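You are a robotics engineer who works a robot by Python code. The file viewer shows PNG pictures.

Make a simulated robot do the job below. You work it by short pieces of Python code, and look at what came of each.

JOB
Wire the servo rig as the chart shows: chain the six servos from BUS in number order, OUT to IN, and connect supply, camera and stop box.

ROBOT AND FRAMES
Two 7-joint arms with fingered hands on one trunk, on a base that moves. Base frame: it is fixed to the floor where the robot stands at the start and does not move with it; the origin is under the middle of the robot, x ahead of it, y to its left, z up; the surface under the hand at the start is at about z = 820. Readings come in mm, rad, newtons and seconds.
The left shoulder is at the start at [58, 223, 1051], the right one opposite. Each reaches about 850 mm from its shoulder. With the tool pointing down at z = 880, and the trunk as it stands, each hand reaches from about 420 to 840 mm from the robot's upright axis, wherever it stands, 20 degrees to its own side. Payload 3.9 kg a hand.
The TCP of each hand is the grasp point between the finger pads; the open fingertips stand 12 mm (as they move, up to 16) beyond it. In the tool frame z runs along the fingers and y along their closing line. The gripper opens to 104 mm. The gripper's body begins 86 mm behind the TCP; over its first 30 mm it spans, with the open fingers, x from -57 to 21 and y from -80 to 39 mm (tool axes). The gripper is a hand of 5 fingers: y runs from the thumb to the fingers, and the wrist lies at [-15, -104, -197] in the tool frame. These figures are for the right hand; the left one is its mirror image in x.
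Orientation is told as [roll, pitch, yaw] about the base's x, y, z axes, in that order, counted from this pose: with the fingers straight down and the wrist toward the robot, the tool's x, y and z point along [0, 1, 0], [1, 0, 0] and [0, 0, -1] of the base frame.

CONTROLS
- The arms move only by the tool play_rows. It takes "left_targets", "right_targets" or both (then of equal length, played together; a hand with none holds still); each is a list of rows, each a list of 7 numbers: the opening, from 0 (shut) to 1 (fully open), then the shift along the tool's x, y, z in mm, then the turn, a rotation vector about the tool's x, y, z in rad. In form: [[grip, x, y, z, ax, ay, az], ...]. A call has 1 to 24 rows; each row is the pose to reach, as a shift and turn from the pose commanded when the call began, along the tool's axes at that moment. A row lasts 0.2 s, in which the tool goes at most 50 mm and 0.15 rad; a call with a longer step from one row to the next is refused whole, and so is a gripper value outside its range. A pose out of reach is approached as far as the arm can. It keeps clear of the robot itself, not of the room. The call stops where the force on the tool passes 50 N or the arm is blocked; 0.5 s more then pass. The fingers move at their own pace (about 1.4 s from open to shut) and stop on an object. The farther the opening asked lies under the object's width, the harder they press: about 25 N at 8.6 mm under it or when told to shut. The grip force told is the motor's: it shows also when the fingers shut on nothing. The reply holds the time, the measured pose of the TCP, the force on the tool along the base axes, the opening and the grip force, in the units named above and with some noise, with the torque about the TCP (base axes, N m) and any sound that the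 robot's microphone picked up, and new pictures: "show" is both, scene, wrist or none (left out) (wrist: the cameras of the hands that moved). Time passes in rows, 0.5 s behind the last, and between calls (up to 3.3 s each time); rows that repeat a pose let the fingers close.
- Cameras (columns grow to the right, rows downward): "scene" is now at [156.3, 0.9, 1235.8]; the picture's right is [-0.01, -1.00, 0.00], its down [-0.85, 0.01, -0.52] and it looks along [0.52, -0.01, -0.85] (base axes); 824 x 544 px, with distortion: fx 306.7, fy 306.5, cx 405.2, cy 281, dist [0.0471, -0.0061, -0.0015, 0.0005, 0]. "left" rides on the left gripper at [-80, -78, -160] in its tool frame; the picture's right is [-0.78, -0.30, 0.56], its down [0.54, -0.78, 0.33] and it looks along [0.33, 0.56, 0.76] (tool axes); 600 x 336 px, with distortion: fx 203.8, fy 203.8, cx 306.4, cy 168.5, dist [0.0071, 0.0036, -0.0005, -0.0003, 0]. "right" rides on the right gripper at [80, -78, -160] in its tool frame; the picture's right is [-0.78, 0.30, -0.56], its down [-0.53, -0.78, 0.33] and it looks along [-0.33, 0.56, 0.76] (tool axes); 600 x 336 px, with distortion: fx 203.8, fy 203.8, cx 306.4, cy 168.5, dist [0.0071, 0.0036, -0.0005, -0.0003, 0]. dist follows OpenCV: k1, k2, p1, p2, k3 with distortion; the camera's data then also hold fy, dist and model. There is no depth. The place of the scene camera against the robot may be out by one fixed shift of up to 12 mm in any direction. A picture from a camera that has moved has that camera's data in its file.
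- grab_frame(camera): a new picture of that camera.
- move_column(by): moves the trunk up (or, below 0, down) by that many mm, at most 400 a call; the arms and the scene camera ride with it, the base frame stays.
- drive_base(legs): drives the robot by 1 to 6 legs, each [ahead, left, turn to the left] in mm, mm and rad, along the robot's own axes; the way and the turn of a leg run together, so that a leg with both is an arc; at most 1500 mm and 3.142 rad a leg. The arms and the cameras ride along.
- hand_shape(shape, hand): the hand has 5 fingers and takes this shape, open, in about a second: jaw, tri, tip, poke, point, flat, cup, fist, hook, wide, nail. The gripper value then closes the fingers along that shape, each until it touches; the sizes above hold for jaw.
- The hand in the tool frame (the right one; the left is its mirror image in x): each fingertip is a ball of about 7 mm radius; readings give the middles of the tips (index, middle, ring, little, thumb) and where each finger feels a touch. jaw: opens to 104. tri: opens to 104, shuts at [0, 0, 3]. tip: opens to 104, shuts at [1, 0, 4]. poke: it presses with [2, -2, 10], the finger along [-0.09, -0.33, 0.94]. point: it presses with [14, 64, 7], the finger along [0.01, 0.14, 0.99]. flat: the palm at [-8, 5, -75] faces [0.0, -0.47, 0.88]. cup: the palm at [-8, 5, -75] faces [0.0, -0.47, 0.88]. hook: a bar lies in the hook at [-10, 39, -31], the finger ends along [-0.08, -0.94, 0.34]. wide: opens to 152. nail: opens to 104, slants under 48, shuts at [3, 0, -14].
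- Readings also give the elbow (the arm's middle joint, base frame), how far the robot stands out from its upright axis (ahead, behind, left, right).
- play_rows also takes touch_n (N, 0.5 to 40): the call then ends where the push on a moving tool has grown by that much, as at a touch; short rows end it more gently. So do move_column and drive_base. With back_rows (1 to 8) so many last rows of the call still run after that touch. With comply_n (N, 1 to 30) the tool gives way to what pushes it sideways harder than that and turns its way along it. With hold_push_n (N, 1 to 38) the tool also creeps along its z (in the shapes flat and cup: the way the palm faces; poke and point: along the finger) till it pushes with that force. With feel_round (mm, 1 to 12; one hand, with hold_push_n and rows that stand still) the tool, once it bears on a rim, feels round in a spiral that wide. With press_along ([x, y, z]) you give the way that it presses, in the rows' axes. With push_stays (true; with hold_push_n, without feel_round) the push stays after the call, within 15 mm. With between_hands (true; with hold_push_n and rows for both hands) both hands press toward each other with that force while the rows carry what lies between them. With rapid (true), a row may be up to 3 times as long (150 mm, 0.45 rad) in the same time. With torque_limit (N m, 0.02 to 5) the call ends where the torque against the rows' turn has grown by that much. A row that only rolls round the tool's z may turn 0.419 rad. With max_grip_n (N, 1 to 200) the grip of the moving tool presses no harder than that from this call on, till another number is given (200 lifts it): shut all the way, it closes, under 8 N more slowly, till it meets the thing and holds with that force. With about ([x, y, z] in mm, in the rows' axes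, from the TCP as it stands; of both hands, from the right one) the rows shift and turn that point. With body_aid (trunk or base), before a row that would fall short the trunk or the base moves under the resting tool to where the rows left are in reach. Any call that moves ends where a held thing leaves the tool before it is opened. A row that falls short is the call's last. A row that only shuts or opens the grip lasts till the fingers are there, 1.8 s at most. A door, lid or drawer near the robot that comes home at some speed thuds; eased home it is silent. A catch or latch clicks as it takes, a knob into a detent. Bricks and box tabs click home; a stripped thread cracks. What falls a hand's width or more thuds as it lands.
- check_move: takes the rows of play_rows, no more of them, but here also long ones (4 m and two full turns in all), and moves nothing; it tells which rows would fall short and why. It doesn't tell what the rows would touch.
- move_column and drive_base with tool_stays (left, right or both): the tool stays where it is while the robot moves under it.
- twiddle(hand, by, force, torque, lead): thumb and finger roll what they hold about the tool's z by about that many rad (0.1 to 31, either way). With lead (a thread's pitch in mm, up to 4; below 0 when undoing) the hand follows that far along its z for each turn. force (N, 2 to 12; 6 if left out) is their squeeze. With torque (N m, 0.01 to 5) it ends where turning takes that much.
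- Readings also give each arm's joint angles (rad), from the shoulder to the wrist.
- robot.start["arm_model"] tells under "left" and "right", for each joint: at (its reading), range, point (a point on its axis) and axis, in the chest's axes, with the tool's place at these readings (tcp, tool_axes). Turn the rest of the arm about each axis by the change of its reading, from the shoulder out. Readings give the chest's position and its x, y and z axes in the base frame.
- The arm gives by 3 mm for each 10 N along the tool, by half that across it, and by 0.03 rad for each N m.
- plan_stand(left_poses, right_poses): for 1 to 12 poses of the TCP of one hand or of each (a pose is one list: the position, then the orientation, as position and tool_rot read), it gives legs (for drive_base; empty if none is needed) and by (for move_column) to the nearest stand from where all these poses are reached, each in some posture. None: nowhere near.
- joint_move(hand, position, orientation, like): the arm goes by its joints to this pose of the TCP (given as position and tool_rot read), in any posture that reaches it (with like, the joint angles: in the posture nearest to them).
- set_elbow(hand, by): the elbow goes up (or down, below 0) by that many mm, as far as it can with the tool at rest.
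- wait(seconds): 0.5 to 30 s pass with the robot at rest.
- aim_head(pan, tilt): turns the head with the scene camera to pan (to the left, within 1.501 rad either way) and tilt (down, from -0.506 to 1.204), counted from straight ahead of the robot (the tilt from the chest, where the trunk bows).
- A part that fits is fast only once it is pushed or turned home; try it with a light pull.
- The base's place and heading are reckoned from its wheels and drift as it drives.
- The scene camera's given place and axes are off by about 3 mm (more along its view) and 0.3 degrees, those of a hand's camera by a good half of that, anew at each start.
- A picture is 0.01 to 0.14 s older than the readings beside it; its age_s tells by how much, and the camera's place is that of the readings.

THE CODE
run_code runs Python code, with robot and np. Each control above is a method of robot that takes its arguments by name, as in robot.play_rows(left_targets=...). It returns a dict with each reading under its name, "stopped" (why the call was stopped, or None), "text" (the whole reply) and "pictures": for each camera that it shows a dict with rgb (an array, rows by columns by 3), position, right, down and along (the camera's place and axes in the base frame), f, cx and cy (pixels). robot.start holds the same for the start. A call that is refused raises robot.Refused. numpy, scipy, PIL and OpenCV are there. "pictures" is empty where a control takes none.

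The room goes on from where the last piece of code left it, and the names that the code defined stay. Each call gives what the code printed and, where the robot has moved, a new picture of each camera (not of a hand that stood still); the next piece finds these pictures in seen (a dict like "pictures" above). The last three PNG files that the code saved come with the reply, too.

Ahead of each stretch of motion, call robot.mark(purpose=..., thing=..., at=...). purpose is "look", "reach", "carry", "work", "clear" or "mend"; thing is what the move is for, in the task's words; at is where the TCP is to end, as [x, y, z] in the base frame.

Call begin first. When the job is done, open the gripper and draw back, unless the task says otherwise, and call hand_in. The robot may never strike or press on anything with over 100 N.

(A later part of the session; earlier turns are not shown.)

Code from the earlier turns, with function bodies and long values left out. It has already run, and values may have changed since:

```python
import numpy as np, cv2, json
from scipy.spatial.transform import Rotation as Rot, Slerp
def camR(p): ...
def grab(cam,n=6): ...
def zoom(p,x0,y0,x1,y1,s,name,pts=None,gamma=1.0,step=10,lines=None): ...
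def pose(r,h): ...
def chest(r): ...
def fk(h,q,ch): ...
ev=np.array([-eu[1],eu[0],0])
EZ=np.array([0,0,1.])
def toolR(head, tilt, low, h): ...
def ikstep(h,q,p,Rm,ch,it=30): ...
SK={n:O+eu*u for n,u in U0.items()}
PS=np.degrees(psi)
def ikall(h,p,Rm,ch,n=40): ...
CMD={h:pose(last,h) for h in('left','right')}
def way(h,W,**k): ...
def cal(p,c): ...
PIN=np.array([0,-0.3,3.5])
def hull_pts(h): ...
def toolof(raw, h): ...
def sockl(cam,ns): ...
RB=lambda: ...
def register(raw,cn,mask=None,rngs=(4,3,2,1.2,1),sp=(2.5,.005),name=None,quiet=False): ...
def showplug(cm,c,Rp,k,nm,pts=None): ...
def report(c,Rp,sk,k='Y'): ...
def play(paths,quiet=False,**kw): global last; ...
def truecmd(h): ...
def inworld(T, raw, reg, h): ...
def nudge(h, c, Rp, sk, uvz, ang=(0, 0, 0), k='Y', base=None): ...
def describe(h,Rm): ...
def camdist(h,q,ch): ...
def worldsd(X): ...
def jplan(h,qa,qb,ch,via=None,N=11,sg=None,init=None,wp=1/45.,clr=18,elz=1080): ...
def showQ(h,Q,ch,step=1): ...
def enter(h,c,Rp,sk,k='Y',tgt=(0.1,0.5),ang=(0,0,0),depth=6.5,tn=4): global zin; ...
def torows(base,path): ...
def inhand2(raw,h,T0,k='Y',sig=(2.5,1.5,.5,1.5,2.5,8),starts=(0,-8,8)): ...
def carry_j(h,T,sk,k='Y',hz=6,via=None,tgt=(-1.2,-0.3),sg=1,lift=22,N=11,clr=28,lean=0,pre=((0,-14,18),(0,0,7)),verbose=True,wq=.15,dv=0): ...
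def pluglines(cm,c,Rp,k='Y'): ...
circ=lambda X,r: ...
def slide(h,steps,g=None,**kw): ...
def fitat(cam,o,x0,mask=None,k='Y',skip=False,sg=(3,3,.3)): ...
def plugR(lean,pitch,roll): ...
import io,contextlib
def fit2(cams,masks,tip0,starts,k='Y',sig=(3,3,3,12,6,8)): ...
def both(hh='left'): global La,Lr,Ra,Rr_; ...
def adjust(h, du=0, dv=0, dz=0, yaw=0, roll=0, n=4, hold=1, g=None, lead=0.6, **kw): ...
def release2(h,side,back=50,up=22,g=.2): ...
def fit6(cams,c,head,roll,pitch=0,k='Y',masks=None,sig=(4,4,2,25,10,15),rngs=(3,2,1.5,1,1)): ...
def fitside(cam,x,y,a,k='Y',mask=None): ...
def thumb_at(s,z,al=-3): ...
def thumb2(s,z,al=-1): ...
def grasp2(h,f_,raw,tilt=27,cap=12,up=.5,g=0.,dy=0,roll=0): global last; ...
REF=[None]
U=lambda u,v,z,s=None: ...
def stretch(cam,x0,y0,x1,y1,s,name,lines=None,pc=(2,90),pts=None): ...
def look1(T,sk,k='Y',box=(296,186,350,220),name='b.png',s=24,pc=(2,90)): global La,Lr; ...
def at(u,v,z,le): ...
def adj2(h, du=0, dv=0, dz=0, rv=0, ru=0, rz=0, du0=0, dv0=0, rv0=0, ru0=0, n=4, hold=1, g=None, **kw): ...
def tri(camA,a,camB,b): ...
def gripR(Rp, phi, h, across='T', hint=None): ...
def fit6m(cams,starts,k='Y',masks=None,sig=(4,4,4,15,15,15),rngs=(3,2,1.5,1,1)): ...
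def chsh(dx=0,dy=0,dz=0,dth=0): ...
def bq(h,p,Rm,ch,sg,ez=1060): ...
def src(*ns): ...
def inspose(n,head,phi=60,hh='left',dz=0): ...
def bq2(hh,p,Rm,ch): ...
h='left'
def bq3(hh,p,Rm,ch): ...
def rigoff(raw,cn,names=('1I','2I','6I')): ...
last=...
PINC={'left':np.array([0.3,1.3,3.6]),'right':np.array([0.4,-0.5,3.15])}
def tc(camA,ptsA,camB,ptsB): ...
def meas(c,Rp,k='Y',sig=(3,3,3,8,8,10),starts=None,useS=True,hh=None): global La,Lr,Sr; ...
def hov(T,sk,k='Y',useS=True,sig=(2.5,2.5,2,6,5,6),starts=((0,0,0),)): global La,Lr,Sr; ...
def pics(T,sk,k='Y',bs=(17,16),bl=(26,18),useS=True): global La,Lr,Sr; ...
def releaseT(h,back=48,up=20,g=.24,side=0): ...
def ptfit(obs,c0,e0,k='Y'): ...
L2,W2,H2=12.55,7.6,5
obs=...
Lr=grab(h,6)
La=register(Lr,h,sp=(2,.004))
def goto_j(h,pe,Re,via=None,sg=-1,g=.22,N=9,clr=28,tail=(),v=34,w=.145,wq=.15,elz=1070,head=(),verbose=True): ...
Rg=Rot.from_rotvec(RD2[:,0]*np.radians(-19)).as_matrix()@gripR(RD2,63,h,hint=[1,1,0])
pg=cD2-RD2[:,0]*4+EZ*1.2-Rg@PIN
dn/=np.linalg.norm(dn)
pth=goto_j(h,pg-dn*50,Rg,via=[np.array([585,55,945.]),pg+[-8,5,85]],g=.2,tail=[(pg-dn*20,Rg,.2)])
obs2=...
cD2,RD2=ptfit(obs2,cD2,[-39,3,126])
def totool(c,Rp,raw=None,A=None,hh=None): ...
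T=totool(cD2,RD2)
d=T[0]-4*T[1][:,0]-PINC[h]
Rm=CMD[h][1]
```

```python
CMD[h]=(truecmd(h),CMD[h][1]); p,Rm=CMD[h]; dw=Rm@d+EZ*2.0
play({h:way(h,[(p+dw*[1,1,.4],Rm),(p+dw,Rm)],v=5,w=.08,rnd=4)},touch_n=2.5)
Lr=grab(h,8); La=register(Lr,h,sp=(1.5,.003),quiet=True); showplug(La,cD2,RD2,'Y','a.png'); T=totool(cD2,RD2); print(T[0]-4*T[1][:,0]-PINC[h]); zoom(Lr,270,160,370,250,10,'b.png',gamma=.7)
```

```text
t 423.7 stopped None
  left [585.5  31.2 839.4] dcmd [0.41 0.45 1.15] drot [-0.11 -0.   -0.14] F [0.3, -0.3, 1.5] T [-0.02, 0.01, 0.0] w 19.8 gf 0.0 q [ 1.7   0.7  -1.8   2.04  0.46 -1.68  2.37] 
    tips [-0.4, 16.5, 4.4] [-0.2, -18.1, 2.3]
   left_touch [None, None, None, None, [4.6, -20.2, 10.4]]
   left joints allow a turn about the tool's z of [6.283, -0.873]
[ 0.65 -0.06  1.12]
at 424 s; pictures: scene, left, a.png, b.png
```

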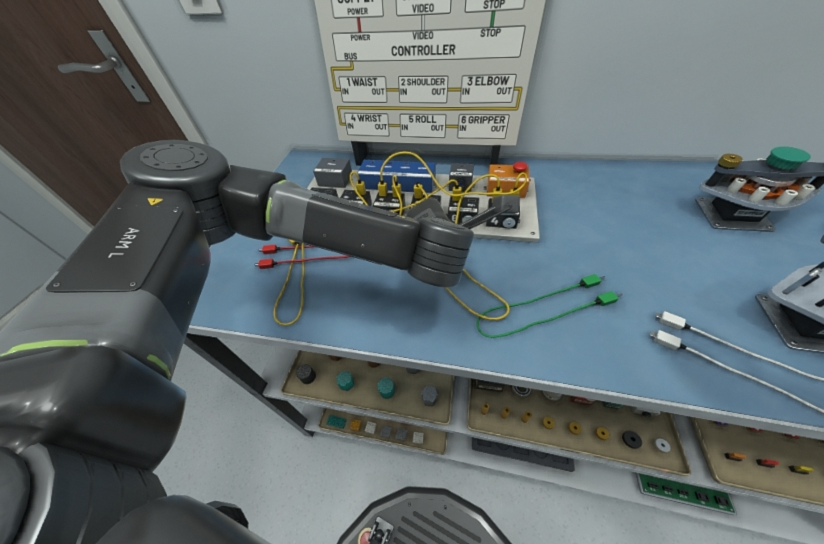

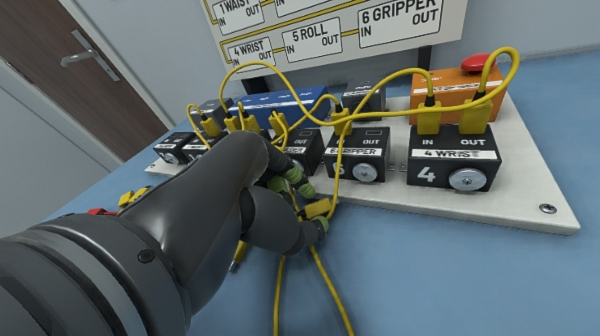

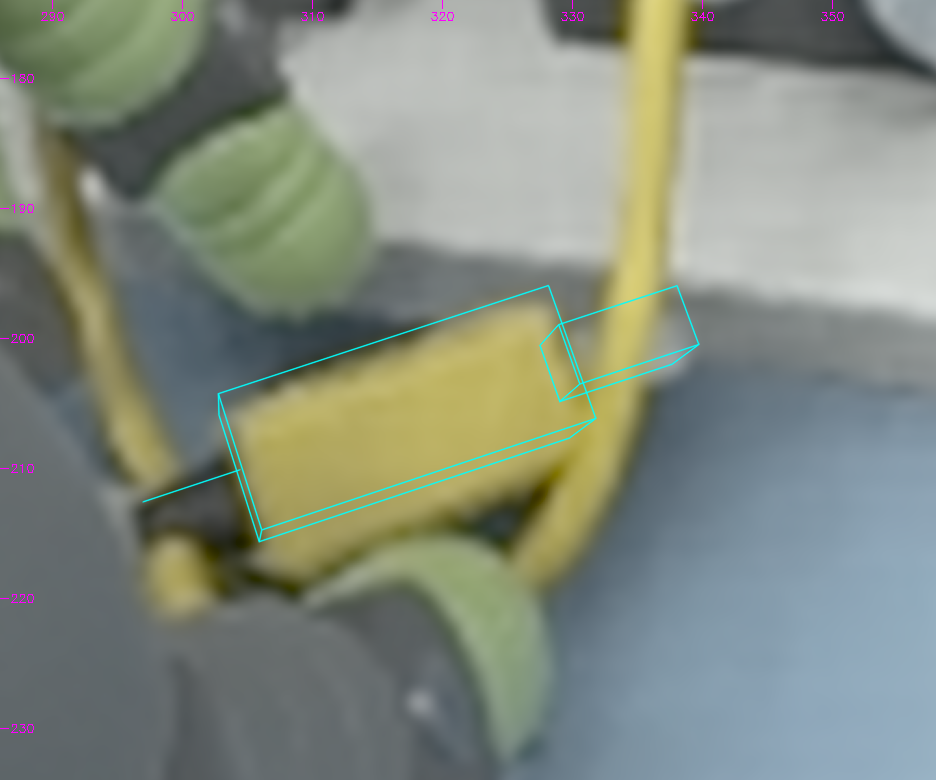

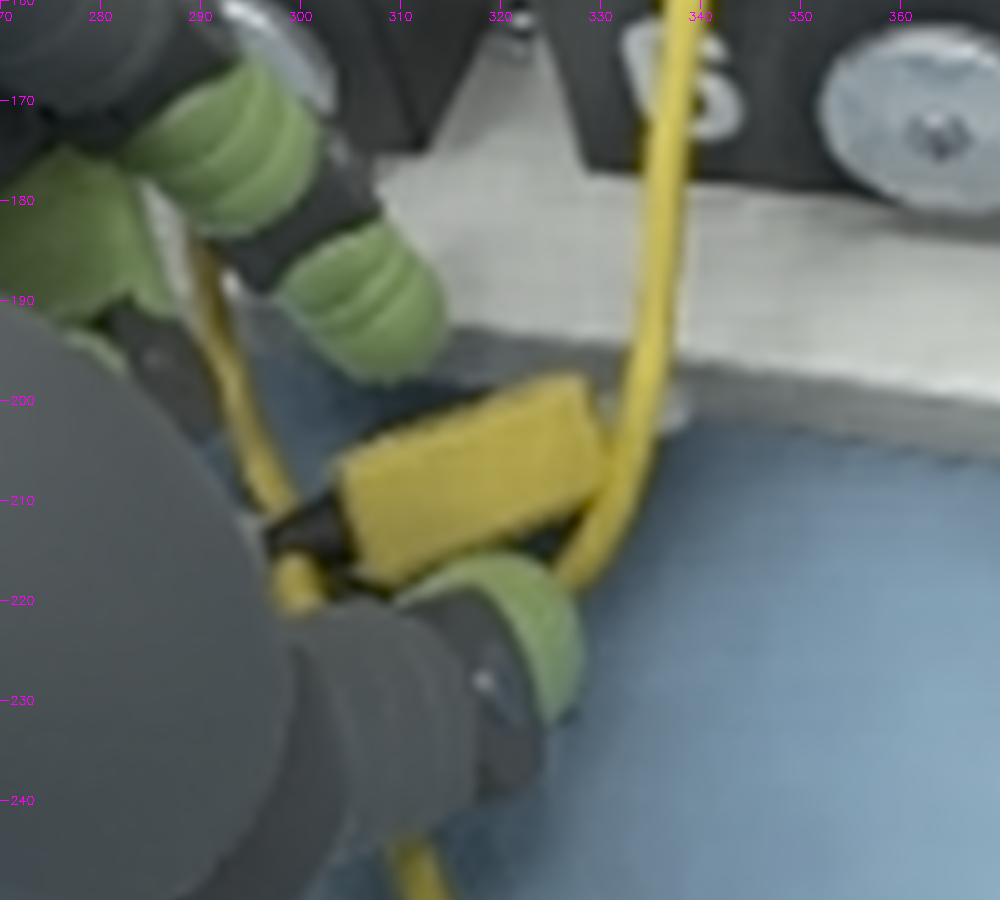

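```python
p,Rm=CMD[h]; p=p+Rm@np.array([0,0.3,0.3])
play({h:[(p,Rm,.15),(p,Rm,0),(p,Rm,0)]},max_grip_n=14)
Lr=grab(h,8); La=register(Lr,h,sp=(1.5,.003),quiet=True); zoom(Lr,280,175,350,240,14,'b.png',gamma=.7)
Ri_=lambda phi,ro:Rot.from_rotvec(np.array([-np.sin(np.radians(phi)),0,np.cos(np.radians(phi))])*np.radians(ro)).as_matrix()@np.array([[-np.sin(np.radians(phi)),0,np.cos(np.radians(phi))],[-np.cos(np.radians(phi)),0,-np.sin(np.radians(phi))],[0,-1,0]]).T
print(Ri_(60,0),Ri_(60,18))
for ro in(0,10,20,-10,-20):
    T2=inhand2(Lr,h,(np.array([-3,1,7.]),Ri_(60,ro)),sig=(3,3,1,10,6,8),starts=(0,)); print(ro,T2[0],T2[1][:,0],T2[1][:,1])
```

```text
t 425.2 stopped None
  left [585.9  31.5 839.3] dcmd [0.48 0.54 1.23] drot [-0.11 -0.   -0.14] F [-0.5, 0.5, 0.8] T [0.01, -0.02, -0.02] w 15.0 gf 14.3 q [ 1.7   0.7  -1.8   2.04  0.46 -1.68  2.37] 
    tips [-0.9, 11.2, 3.3] [0.2, -10.9, 1.5]
   left_mean force [0.05, -0.43, 0.13]
   left_touch [[-1.6, 7.1, 3.4], None, None, None, [-1.1, -4.7, 0.1]]
   right_mean force [-0.15, 0.15, 0.22]
   left joints allow a turn about the tool's z of [6.283, -0.873]
[[-0.87 -0.5   0.  ]
 [ 0.    0.   -1.  ]
 [ 0.5  -0.87  0.  ]] [[-0.87 -0.48  0.15]
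 [ 0.   -0.31 -0.95]
 [ 0.5  -0.82  0.27]]
in hand: shift [-2.49 13.89  5.46] turn(roll,pitch,yaw) [ 5.76 -1.68 -0.67] score 11.9 48
0 [-7.76 -4.6  -6.22] [-0.86 -0.03  0.51] [-0.51 -0.1  -0.86]
in hand: shift [-2.09 13.18  2.52] turn(roll,pitch,yaw) [-3.5  -2.53  2.46] score 18.7 42
10 [-7.54 -4.02 -5.06] [-0.88 -0.05  0.47] [-0.46 -0.11 -0.88]
in hand: shift [-0.65  7.31 -2.01] turn(roll,pitch,yaw) [  1.95  -0.23 -13.54] score 34.3 55
20 [-5.55  0.79  1.01] [-0.73  0.08  0.68] [-0.65 -0.36 -0.66]
in hand: shift [-2.48  0.77 -0.62] turn(roll,pitch,yaw) [10.68 -4.23 -1.77] score 34.6 50
-10 [-1.1   1.37  5.29] [-0.85 -0.08  0.52] [-0.52 -0.01 -0.85]
in hand: shift [-1.96 -2.31 -0.05] turn(roll,pitch,yaw) [3.6  1.35 3.2 ] score 30.4 39
-20 [-0.31  0.45  7.71] [-0.89  0.04  0.46] [-0.43  0.28 -0.86]
at 425 s; pictures: scene, left, b.png
```

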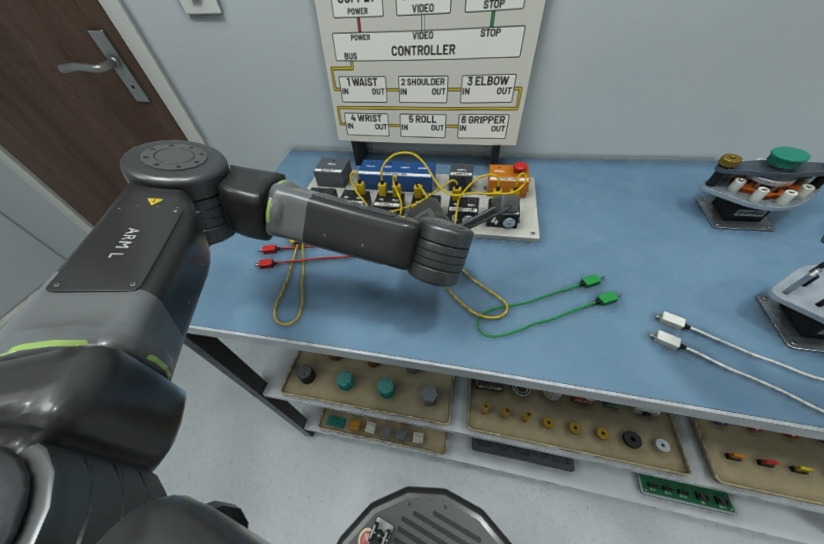

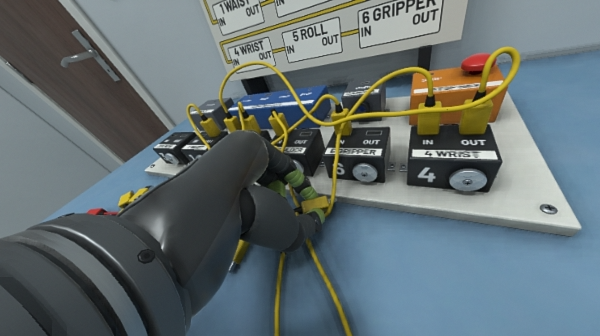

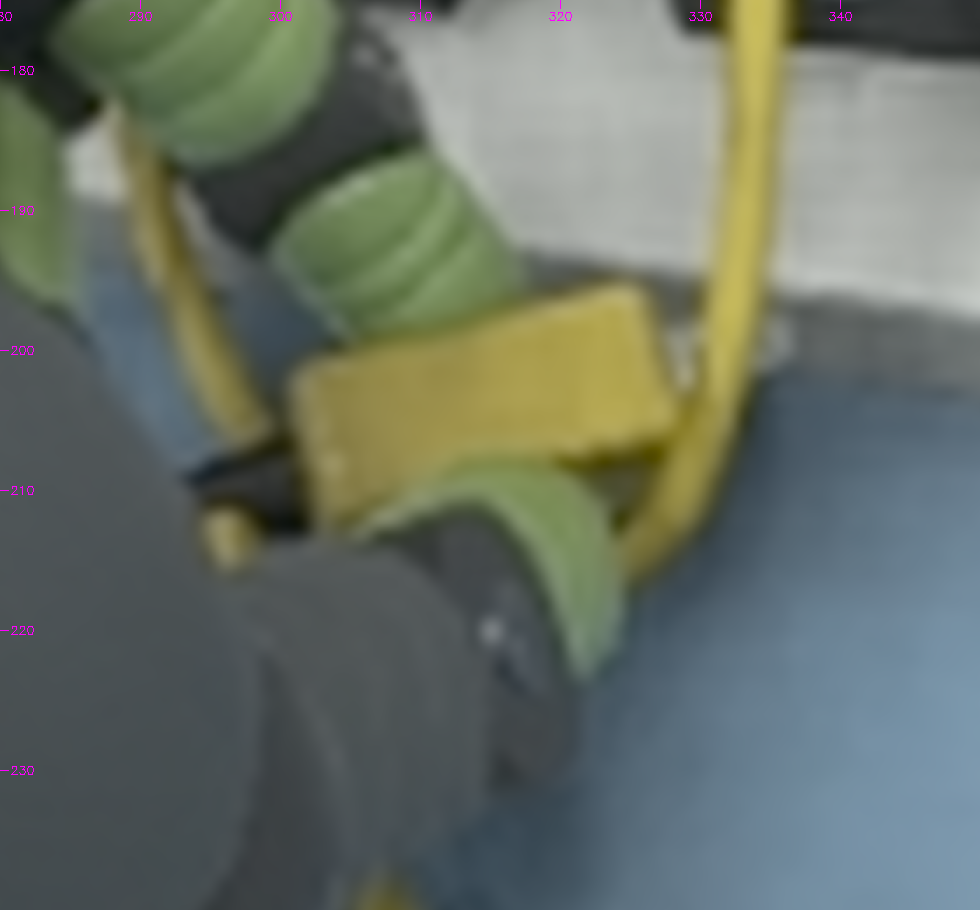

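```python
CMD[h]=(truecmd(h),CMD[h][1]); p,Rm=CMD[h]; ax=RD2[:,0]*[1,1,0]; yh=np.cross(EZ,ax)
Rn=lambda a:Rot.from_rotvec(yh*np.radians(a)).as_matrix()@Rm
W=[(p-ax*6+EZ*7-ev*2,Rn(4)),(p-ax*13+EZ*22-ev*6,Rn(16)),(p-ax*18+EZ*58-ev*8,Rn(30))]
robot.mark(purpose='carry',thing='yellow lead to servo 2 OUT',at=list(map(float,W[-1][0])))
play({h:way(h,W,v=14,w=.1,rnd=7)})
Lr=grab(h,8); La=register(Lr,h,sp=(1.5,.003),quiet=True); zoom(Lr,280,175,350,240,14,'b.png',gamma=.7)
for ro in(0,10,-10):
    T2=inhand2(Lr,h,(np.array([-1.5,1,5.5]),Ri_(60,ro)),sig=(2,1.5,.6,8,5,6),starts=(0,)); print(ro,T2[0],T2[1][:,0],T2[1][:,1])
```

```text
t 427.2 stopped None
  left [563.7  40.  895.8] dcmd [-0.06 -0.13 -1.23] drot [-0.07  0.05 -0.17] F [-0.5, -0.1, -0.4] T [0.03, -0.03, 0.03] w 13.9 gf 14.4 q [ 1.96  0.54 -1.84  1.86  0.97 -1.86  1.95] 
    tips [-2.0, 10.5, 3.1] [0.2, -10.9, 1.5]
   left_touch [[-1.9, 6.8, 2.9], None, None, None, [-0.4, -4.7, 0.5]]
   left joints allow a turn about the tool's z of [4.363, -1.396]
in hand: shift [-0.65  2.1  -0.27] turn(roll,pitch,yaw) [ 5.48 -4.38 -1.54] score 36.4 49
0 [-1.9   0.9   3.49] [-0.85 -0.07  0.52] [-0.52 -0.1  -0.85]
in hand: shift [-0.67  2.29 -0.43] turn(roll,pitch,yaw) [-4.5  -4.09 -1.04] score 36.1 49
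10 [-2.01  0.69  3.26] [-0.85 -0.07  0.52] [-0.52 -0.1  -0.85]
in hand: shift [-0.64  1.66 -0.37] turn(roll,pitch,yaw) [14.77 -4.45 -2.49] score 36.5 55
-10 [-1.61  1.26  3.98] [-0.84 -0.08  0.53] [-0.53 -0.08 -0.85]
at 428 s; pictures: scene, left, b.png
```

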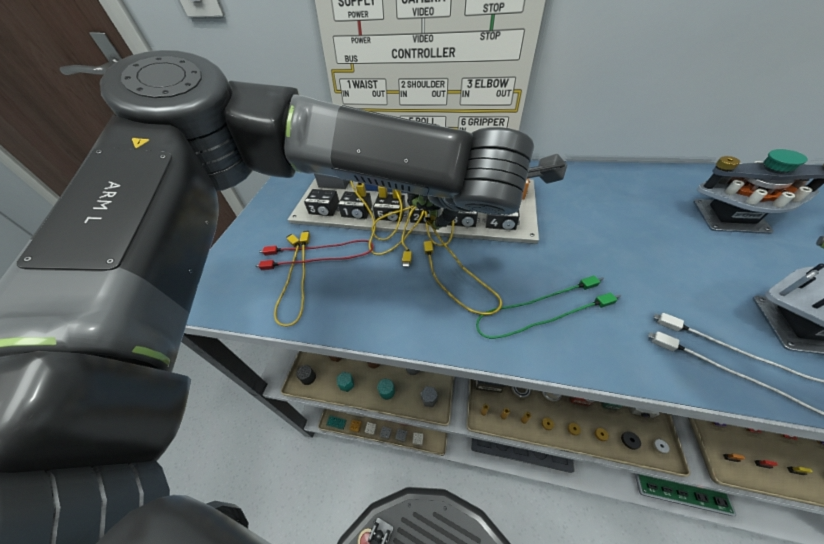

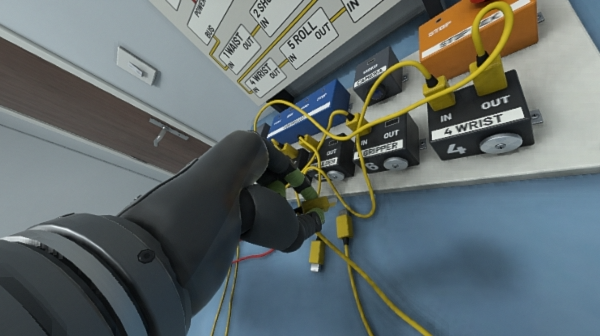

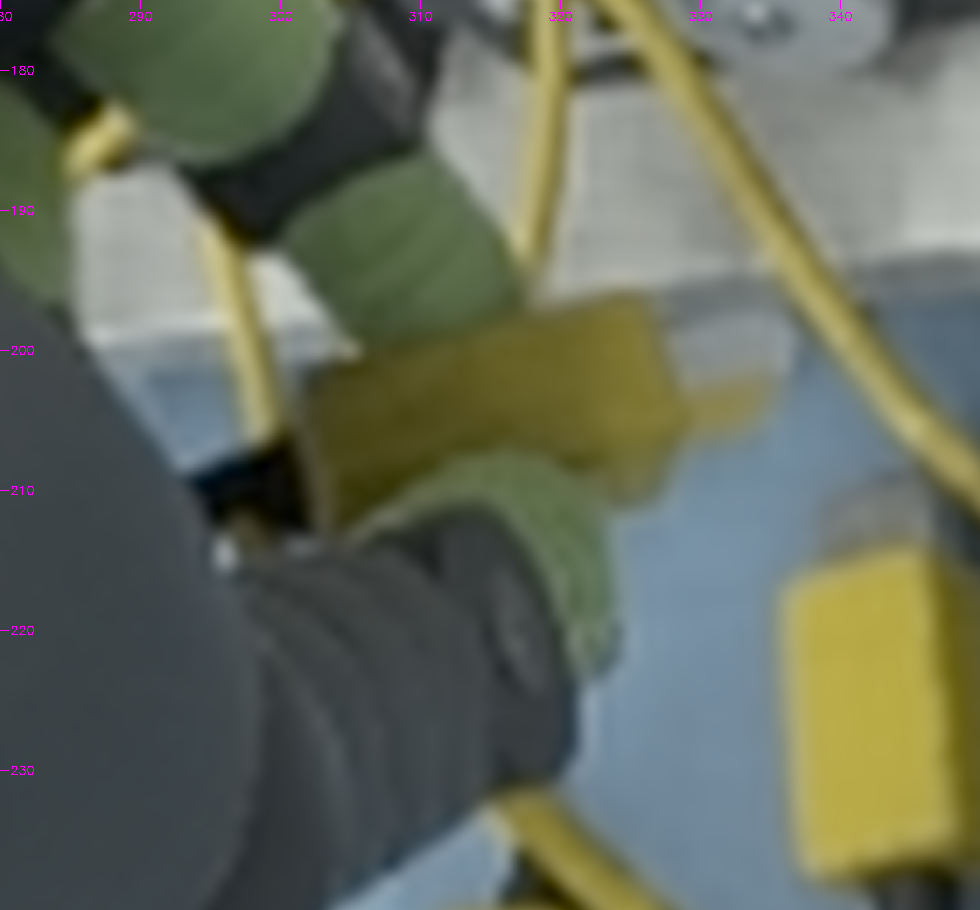

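```python
T=T2; c,Rp=inworld(T,Lr,La,h); showplug(La,c,Rp,'Y','a.png')
a=T[1][:,0].copy(); a[1]=-.05; a/=np.linalg.norm(a); w_=T[1][:,1].copy(); w_[1]=-.07; w_-=a*(a@w_); w_/=np.linalg.norm(w_); T=(np.array([-1.7,1.2,3.9]),np.array([a,w_,np.cross(a,w_)]).T); print(T)
sk=SK['2O']; REF[0]=toolR(PS+90,60,'index',h); pc=CMD[h][0]
pth=carry_j(h,T,sk,hz=7,tgt=(0,0),sg=-1,lift=12,lean=-3,via=[pc+[18,8,40],sk+np.array([-6,-32,80])@RB()],pre=((-6,-5,44),(-5,-3,10),(-3,-2,3)),clr=22)
```

```text
(array([-1.7,  1.2,  3.9]), array([[-0.84, -0.53,  0.08],
       [-0.05, -0.07, -1.  ],
       [ 0.53, -0.85,  0.03]]))
cost 3.3
[ 1.99  0.55 -1.83  1.86  0.99 -1.87  1.94] [563.  40. 908.] 106 1128 nose head  -38 elev  -33 | z head   68 tilt   15 | y head   42 elev  13
[ 2.02  0.54 -1.82  1.74  1.05 -1.76  1.57] [584.  44. 924.] 106 1137 nose head  -53 elev  -43 | z head   94 tilt   17 | y head   29 elev   7
[ 2.05  0.47 -1.87  1.58  1.05 -1.76  1.28] [606.  62. 938.] 106 1148 nose head  -59 elev  -56 | z head  103 tilt   28 | y head   22 elev   5
[ 2.08  0.33 -2.02  1.39  1.06 -1.76  1.07] [629.  77. 944.] 106 1158 nose head  -58 elev  -70 | z head  105 tilt   42 | y head   19 elev   4
[ 2.1   0.15 -2.24  1.2   1.15 -1.7   0.94] [648.  81. 943.] 106 1166 nose head  -51 elev  -82 | z head  106 tilt   54 | y head   18 elev   2
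min clearance [ 63. 145. 112.  91.  76.  63. 112.  77.  63.  45. 127. 108.]
tip [[32.0, -78.0, 29.0], [22.0, -59.0, 43.0], [3.0, -31.0, 51.0], [-5.0, -10.0, 50.0], [-4.0, -2.0, 16.0]]
11 rows: every row is in reach
at 428 s; pictures: scene, a.png
```

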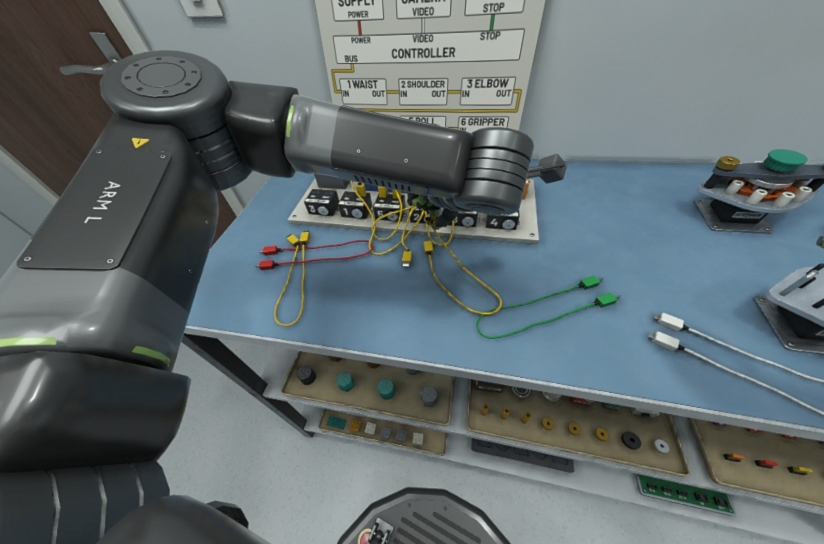

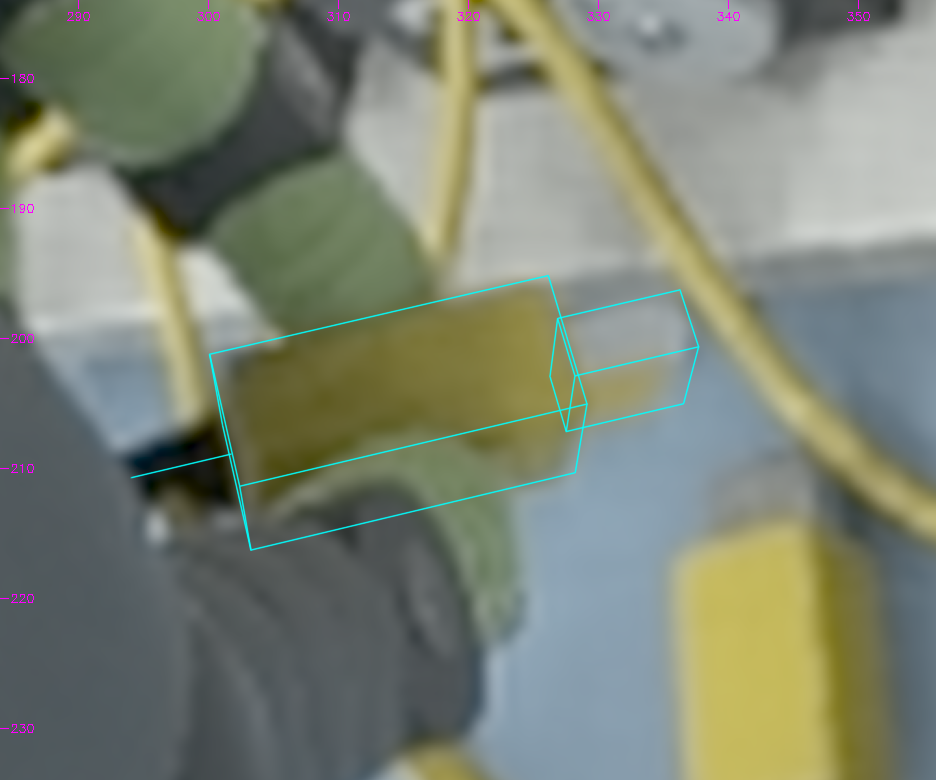

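```python
with contextlib.redirect_stdout(io.StringIO()):
    pth=carry_j(h,T,sk,hz=34,tgt=(-5,-3),sg=-1,lift=12,lean=-3,via=[pc+[18,8,40],sk+np.array([-6,-32,80])@RB()],pre=((-1,-2,12),),clr=22)
robot.mark(purpose='carry',thing='yellow lead to servo 2 OUT',at=list(map(float,pth[-1][0])))
play({h:pth})
c,Rp=pics(T,sk,bl=(55,35),bs=(24,26))
zoom(La,280,160,390,250,11,'a.png',lines=sockl(La,['2O'])+pluglines(La,c,Rp),gamma=.7)
```

```text
t 429.9 stopped None
  left [649.7  82.  926.4] dcmd [-0.48  1.59 -0.06] drot [-0.06  0.   -0.03] F [-0.2, 0.2, -0.5] T [0.01, 0.0, 0.0] w 13.8 gf 14.5 q [ 2.03  0.19 -2.12  1.2   1.03 -1.77  0.92] 
    tips [-2.0, 10.5, 3.1] [0.2, -10.9, 1.5]
   left_touch [[-2.1, 6.3, 2.7], None, None, None, [-1.3, -4.7, 0.8]]
   left joints allow a turn about the tool's z of [1.571, -0.873]
tip rel socket (u,v,z) [-4.74 -2.95 34.82] axis [ 0.05  0.   -1.  ] width dir [ 1.   -0.    0.05]
angles [-3.05  0.06 -0.04]
at 431 s; pictures: scene, left, b.png, a.png
```

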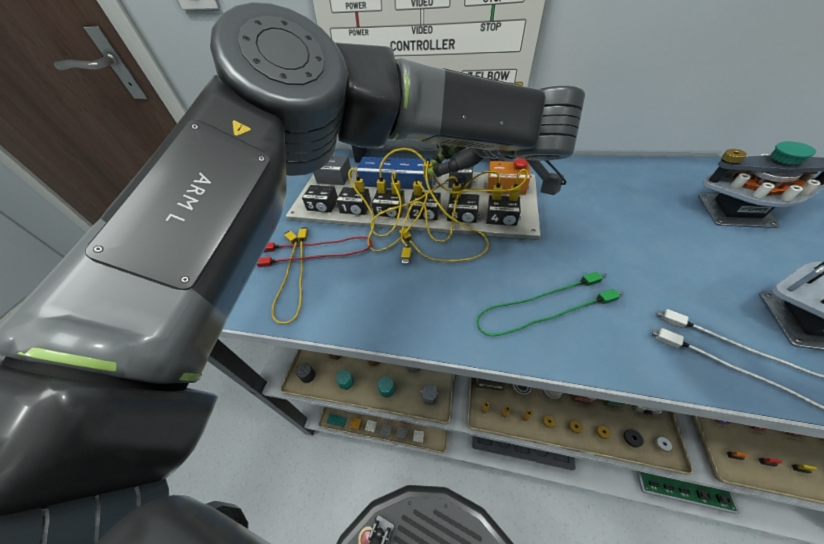

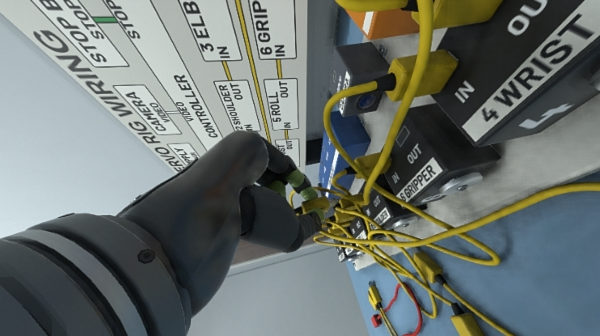

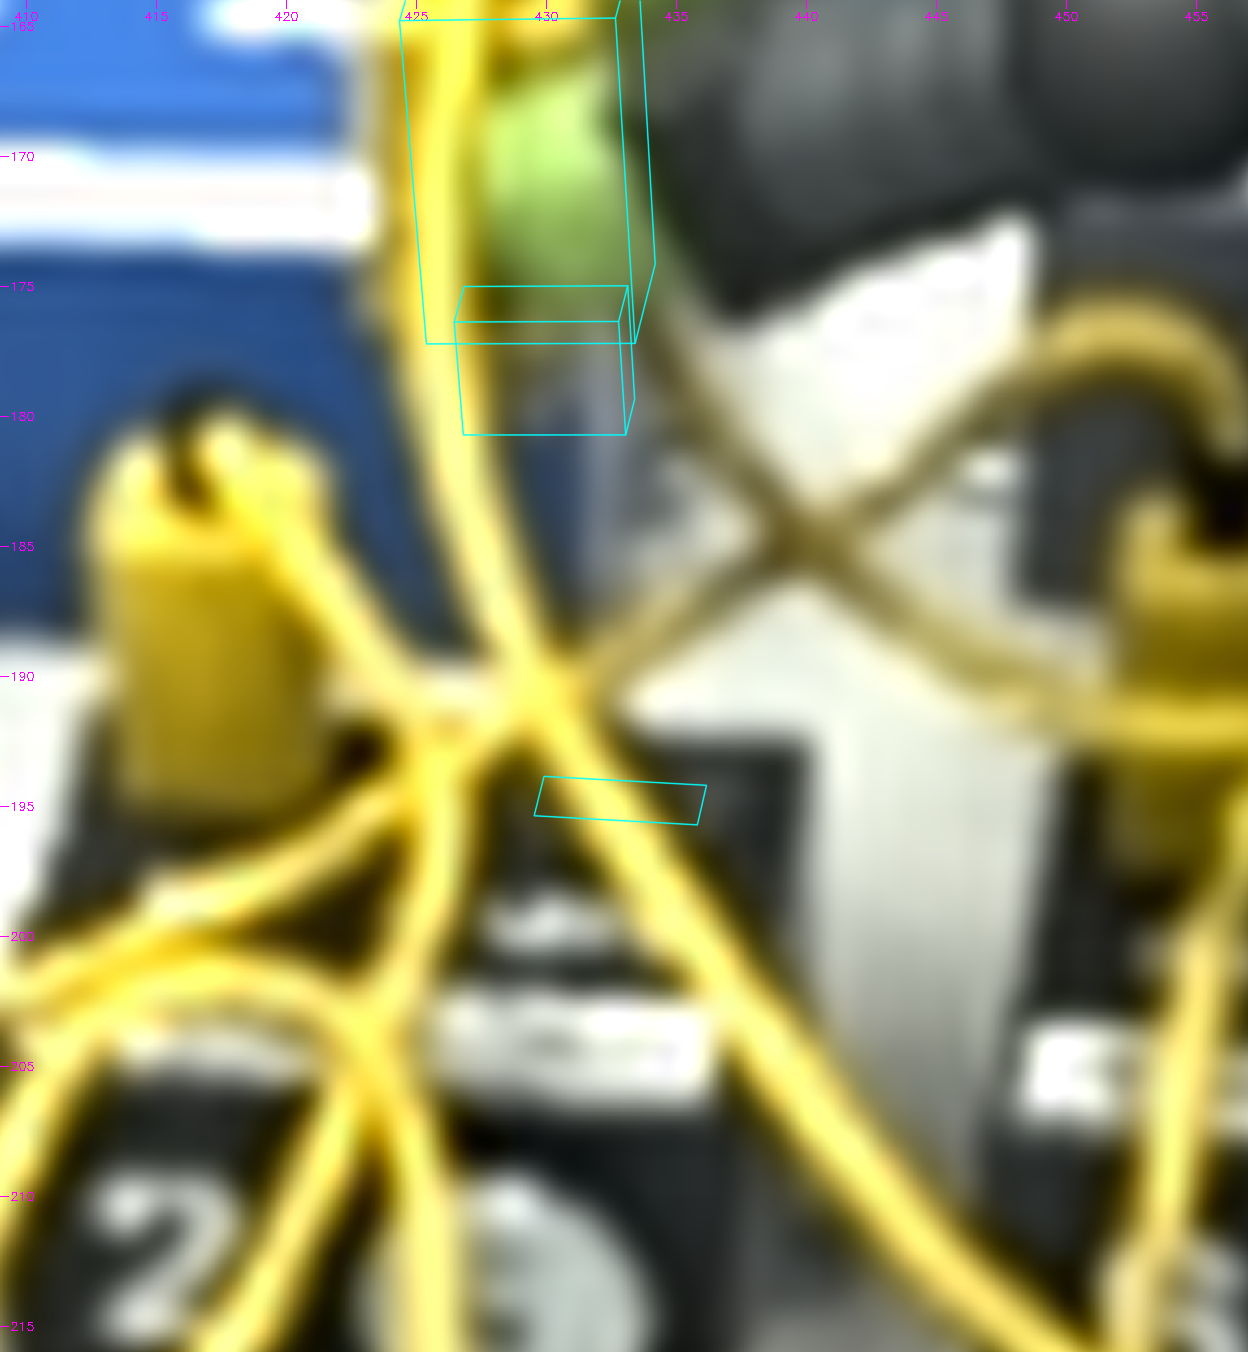

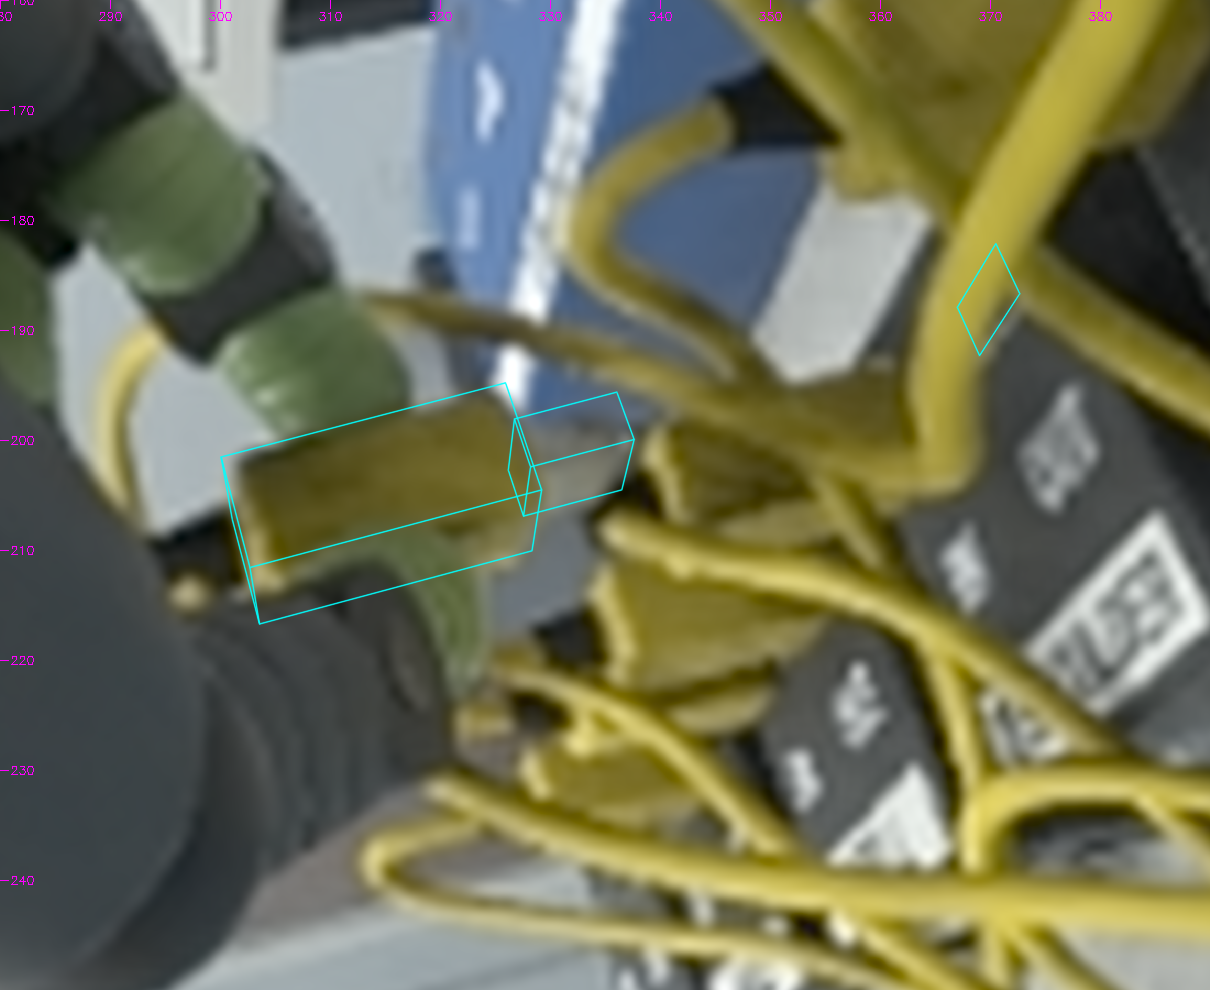

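```python
T=(np.array([-0.4,1.2,6.2]),T[1]); c,Rp=inworld(T,Lr,La,h); report(c,Rp,sk)
CMD[h]=(truecmd(h),CMD[h][1])
W=[nudge(h,c,Rp,sk,x) for x in((-5,-2.5,17),(-1.5,-0.8,10),(0,0,6))]
play({h:way(h,W,v=9,w=.1,rnd=4)},touch_n=4)
c,Rp=pics(T,sk)
```

```text
tip rel socket (u,v,z) [-7.36 -3.12 34.56] axis [ 0.05  0.   -1.  ] width dir [ 1.   -0.    0.05]
t 432.3 stopped None
  left [655.7  74.9 897.3] dcmd [ 1.15  0.56 -0.41] drot [-0.04 -0.05 -0.03] F [0.5, 0.5, -0.1] T [0.02, -0.04, 0.0] w 13.8 gf 14.0 q [ 1.97  0.16 -2.12  1.15  1.   -1.75  0.94] 
    tips [-2.0, 10.5, 3.1] [0.2, -10.9, 1.5]
   left_touch [[-1.6, 7.4, 3.2], None, None, None, [-1.6, -5.5, 1.1]]
   left joints allow a turn about the tool's z of [1.571, -1.047]
tip rel socket (u,v,z) [0.93 0.65 5.36] axis [ 0.06  0.   -1.  ] width dir [ 1.   -0.    0.06]
angles [-3.12  0.2  -0.1 ]
at 433 s; pictures: scene, left, a.png, b.png
```

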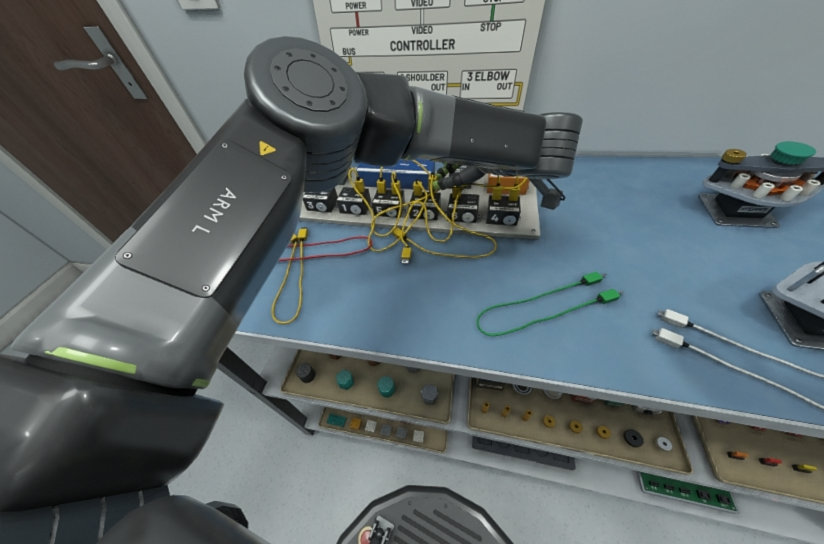

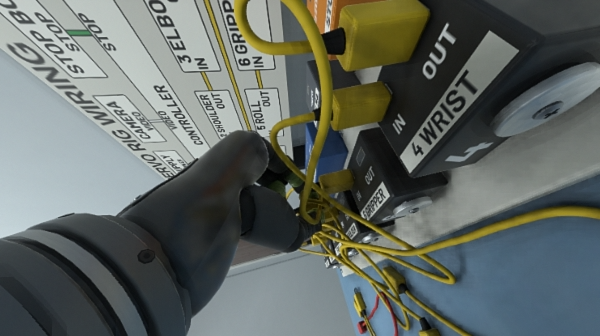

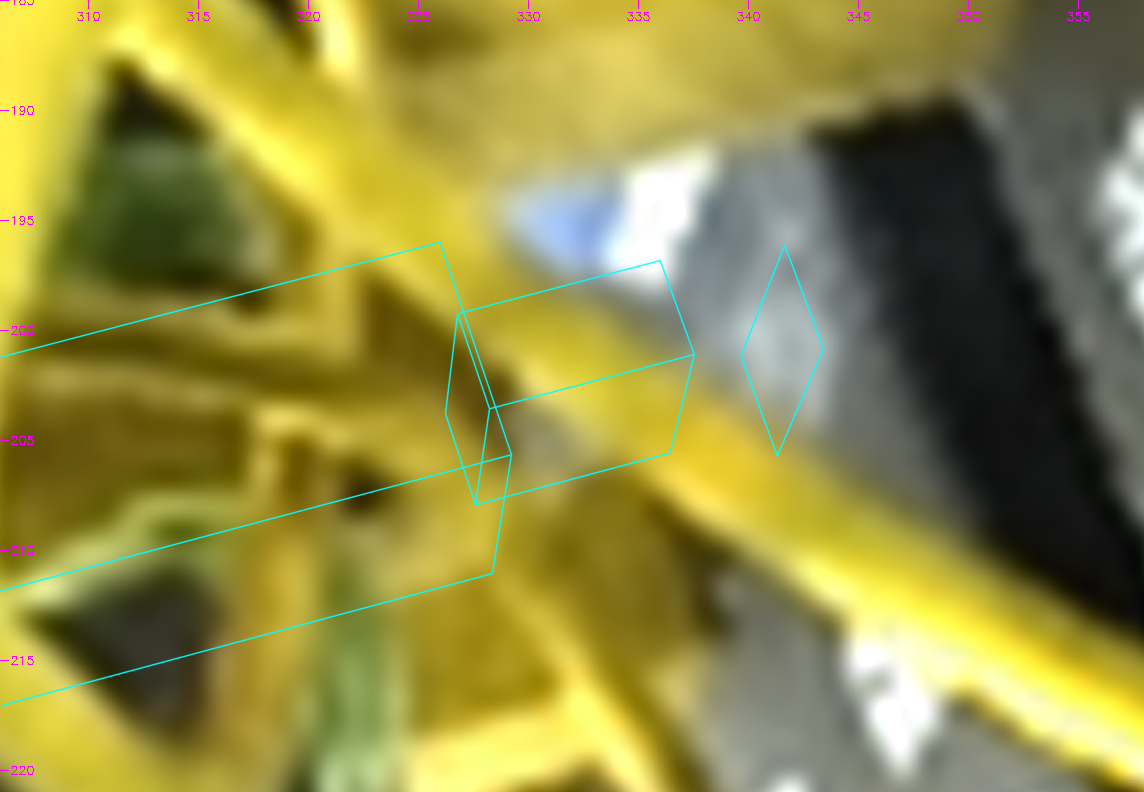

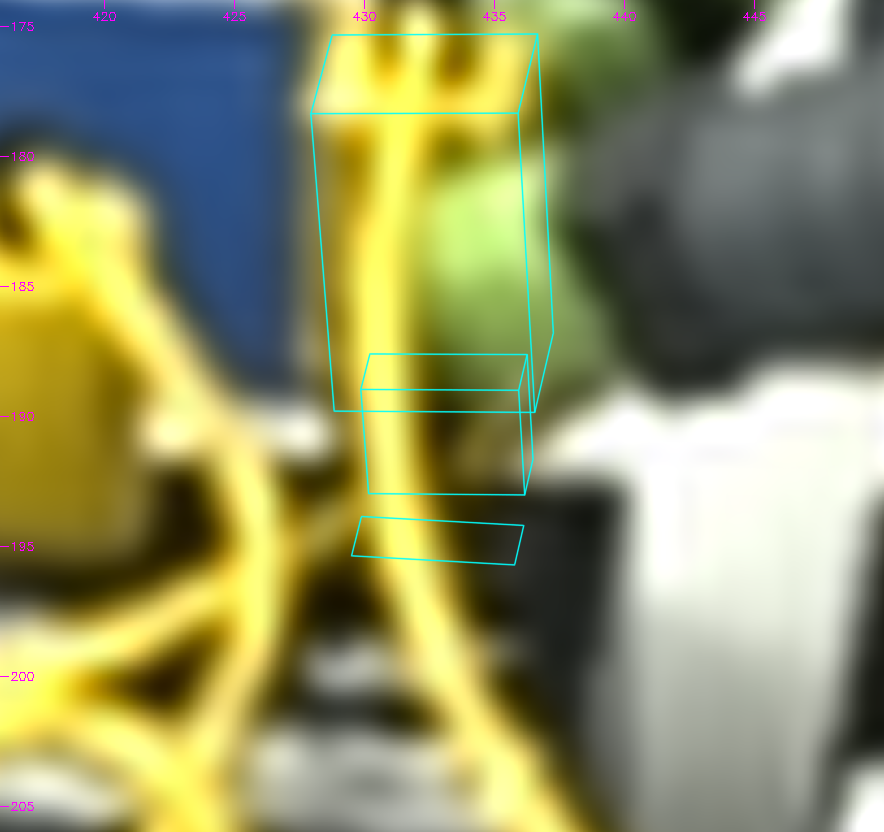

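```python
pv=c-Rp[:,0]*11; R_=Rot.from_rotvec(ev*np.radians(3.9)).as_matrix(); c2=pv+R_@(c-pv); Rp2=R_@Rp; report(c2,Rp2,sk); T=totool(c2,Rp2)
robot.mark(purpose='work',thing='yellow plug into servo 2 OUT',at=list(map(float,CMD[h][0]-EZ*15)))
CMD[h]=(truecmd(h),CMD[h][1])
enter(h,c2,Rp2,sk,tgt=(0.2,0.0),ang=(-4.5,0,0),depth=6.5,tn=4)
c,Rp=pics(T,sk)
```

```text
tip rel socket (u,v,z) [-1.3   0.65  5.31] axis [-0.01  0.   -1.  ] width dir [ 1.   -0.   -0.01]
t 435.0 stopped stopped in row 7 (left hand): the force on the tool changed by as much as was asked; the commanded pose now lies on the row's line, as far along as the tool got
  left [654.1  74.4 889.5] dcmd [0. 0. 0.] drot [0. 0. 0.] F [0.6, 0.2, 2.4] T [0.01, 0.0, 0.04] w 14.0 gf 14.0 q [ 1.96  0.2  -2.08  1.19  1.   -1.72  0.98] 
    tips [-2.0, 10.5, 3.1] [0.3, -10.5, 1.6]
   left_touch [[-0.7, 6.4, 3.2], None, None, None, [0.5, -6.1, 1.4]]
   left joints allow a turn about the tool's z of [1.571, -1.047]
   stopped in row 7 (left hand) the force on the tool changed by as much as was asked; the commanded pose now lies on the row's line, as far along as the tool got
moved [ 0.1  -1.67 -7.8 ] -> tip z about -2.5
tip rel socket (u,v,z) [ 0.18  0.24 -2.72] axis [ 0.06  0.   -1.  ] width dir [ 1.   -0.    0.06]
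angles [-3.5   0.08 -0.1 ]
at 435 s; pictures: scene, left, a.png, b.png
```

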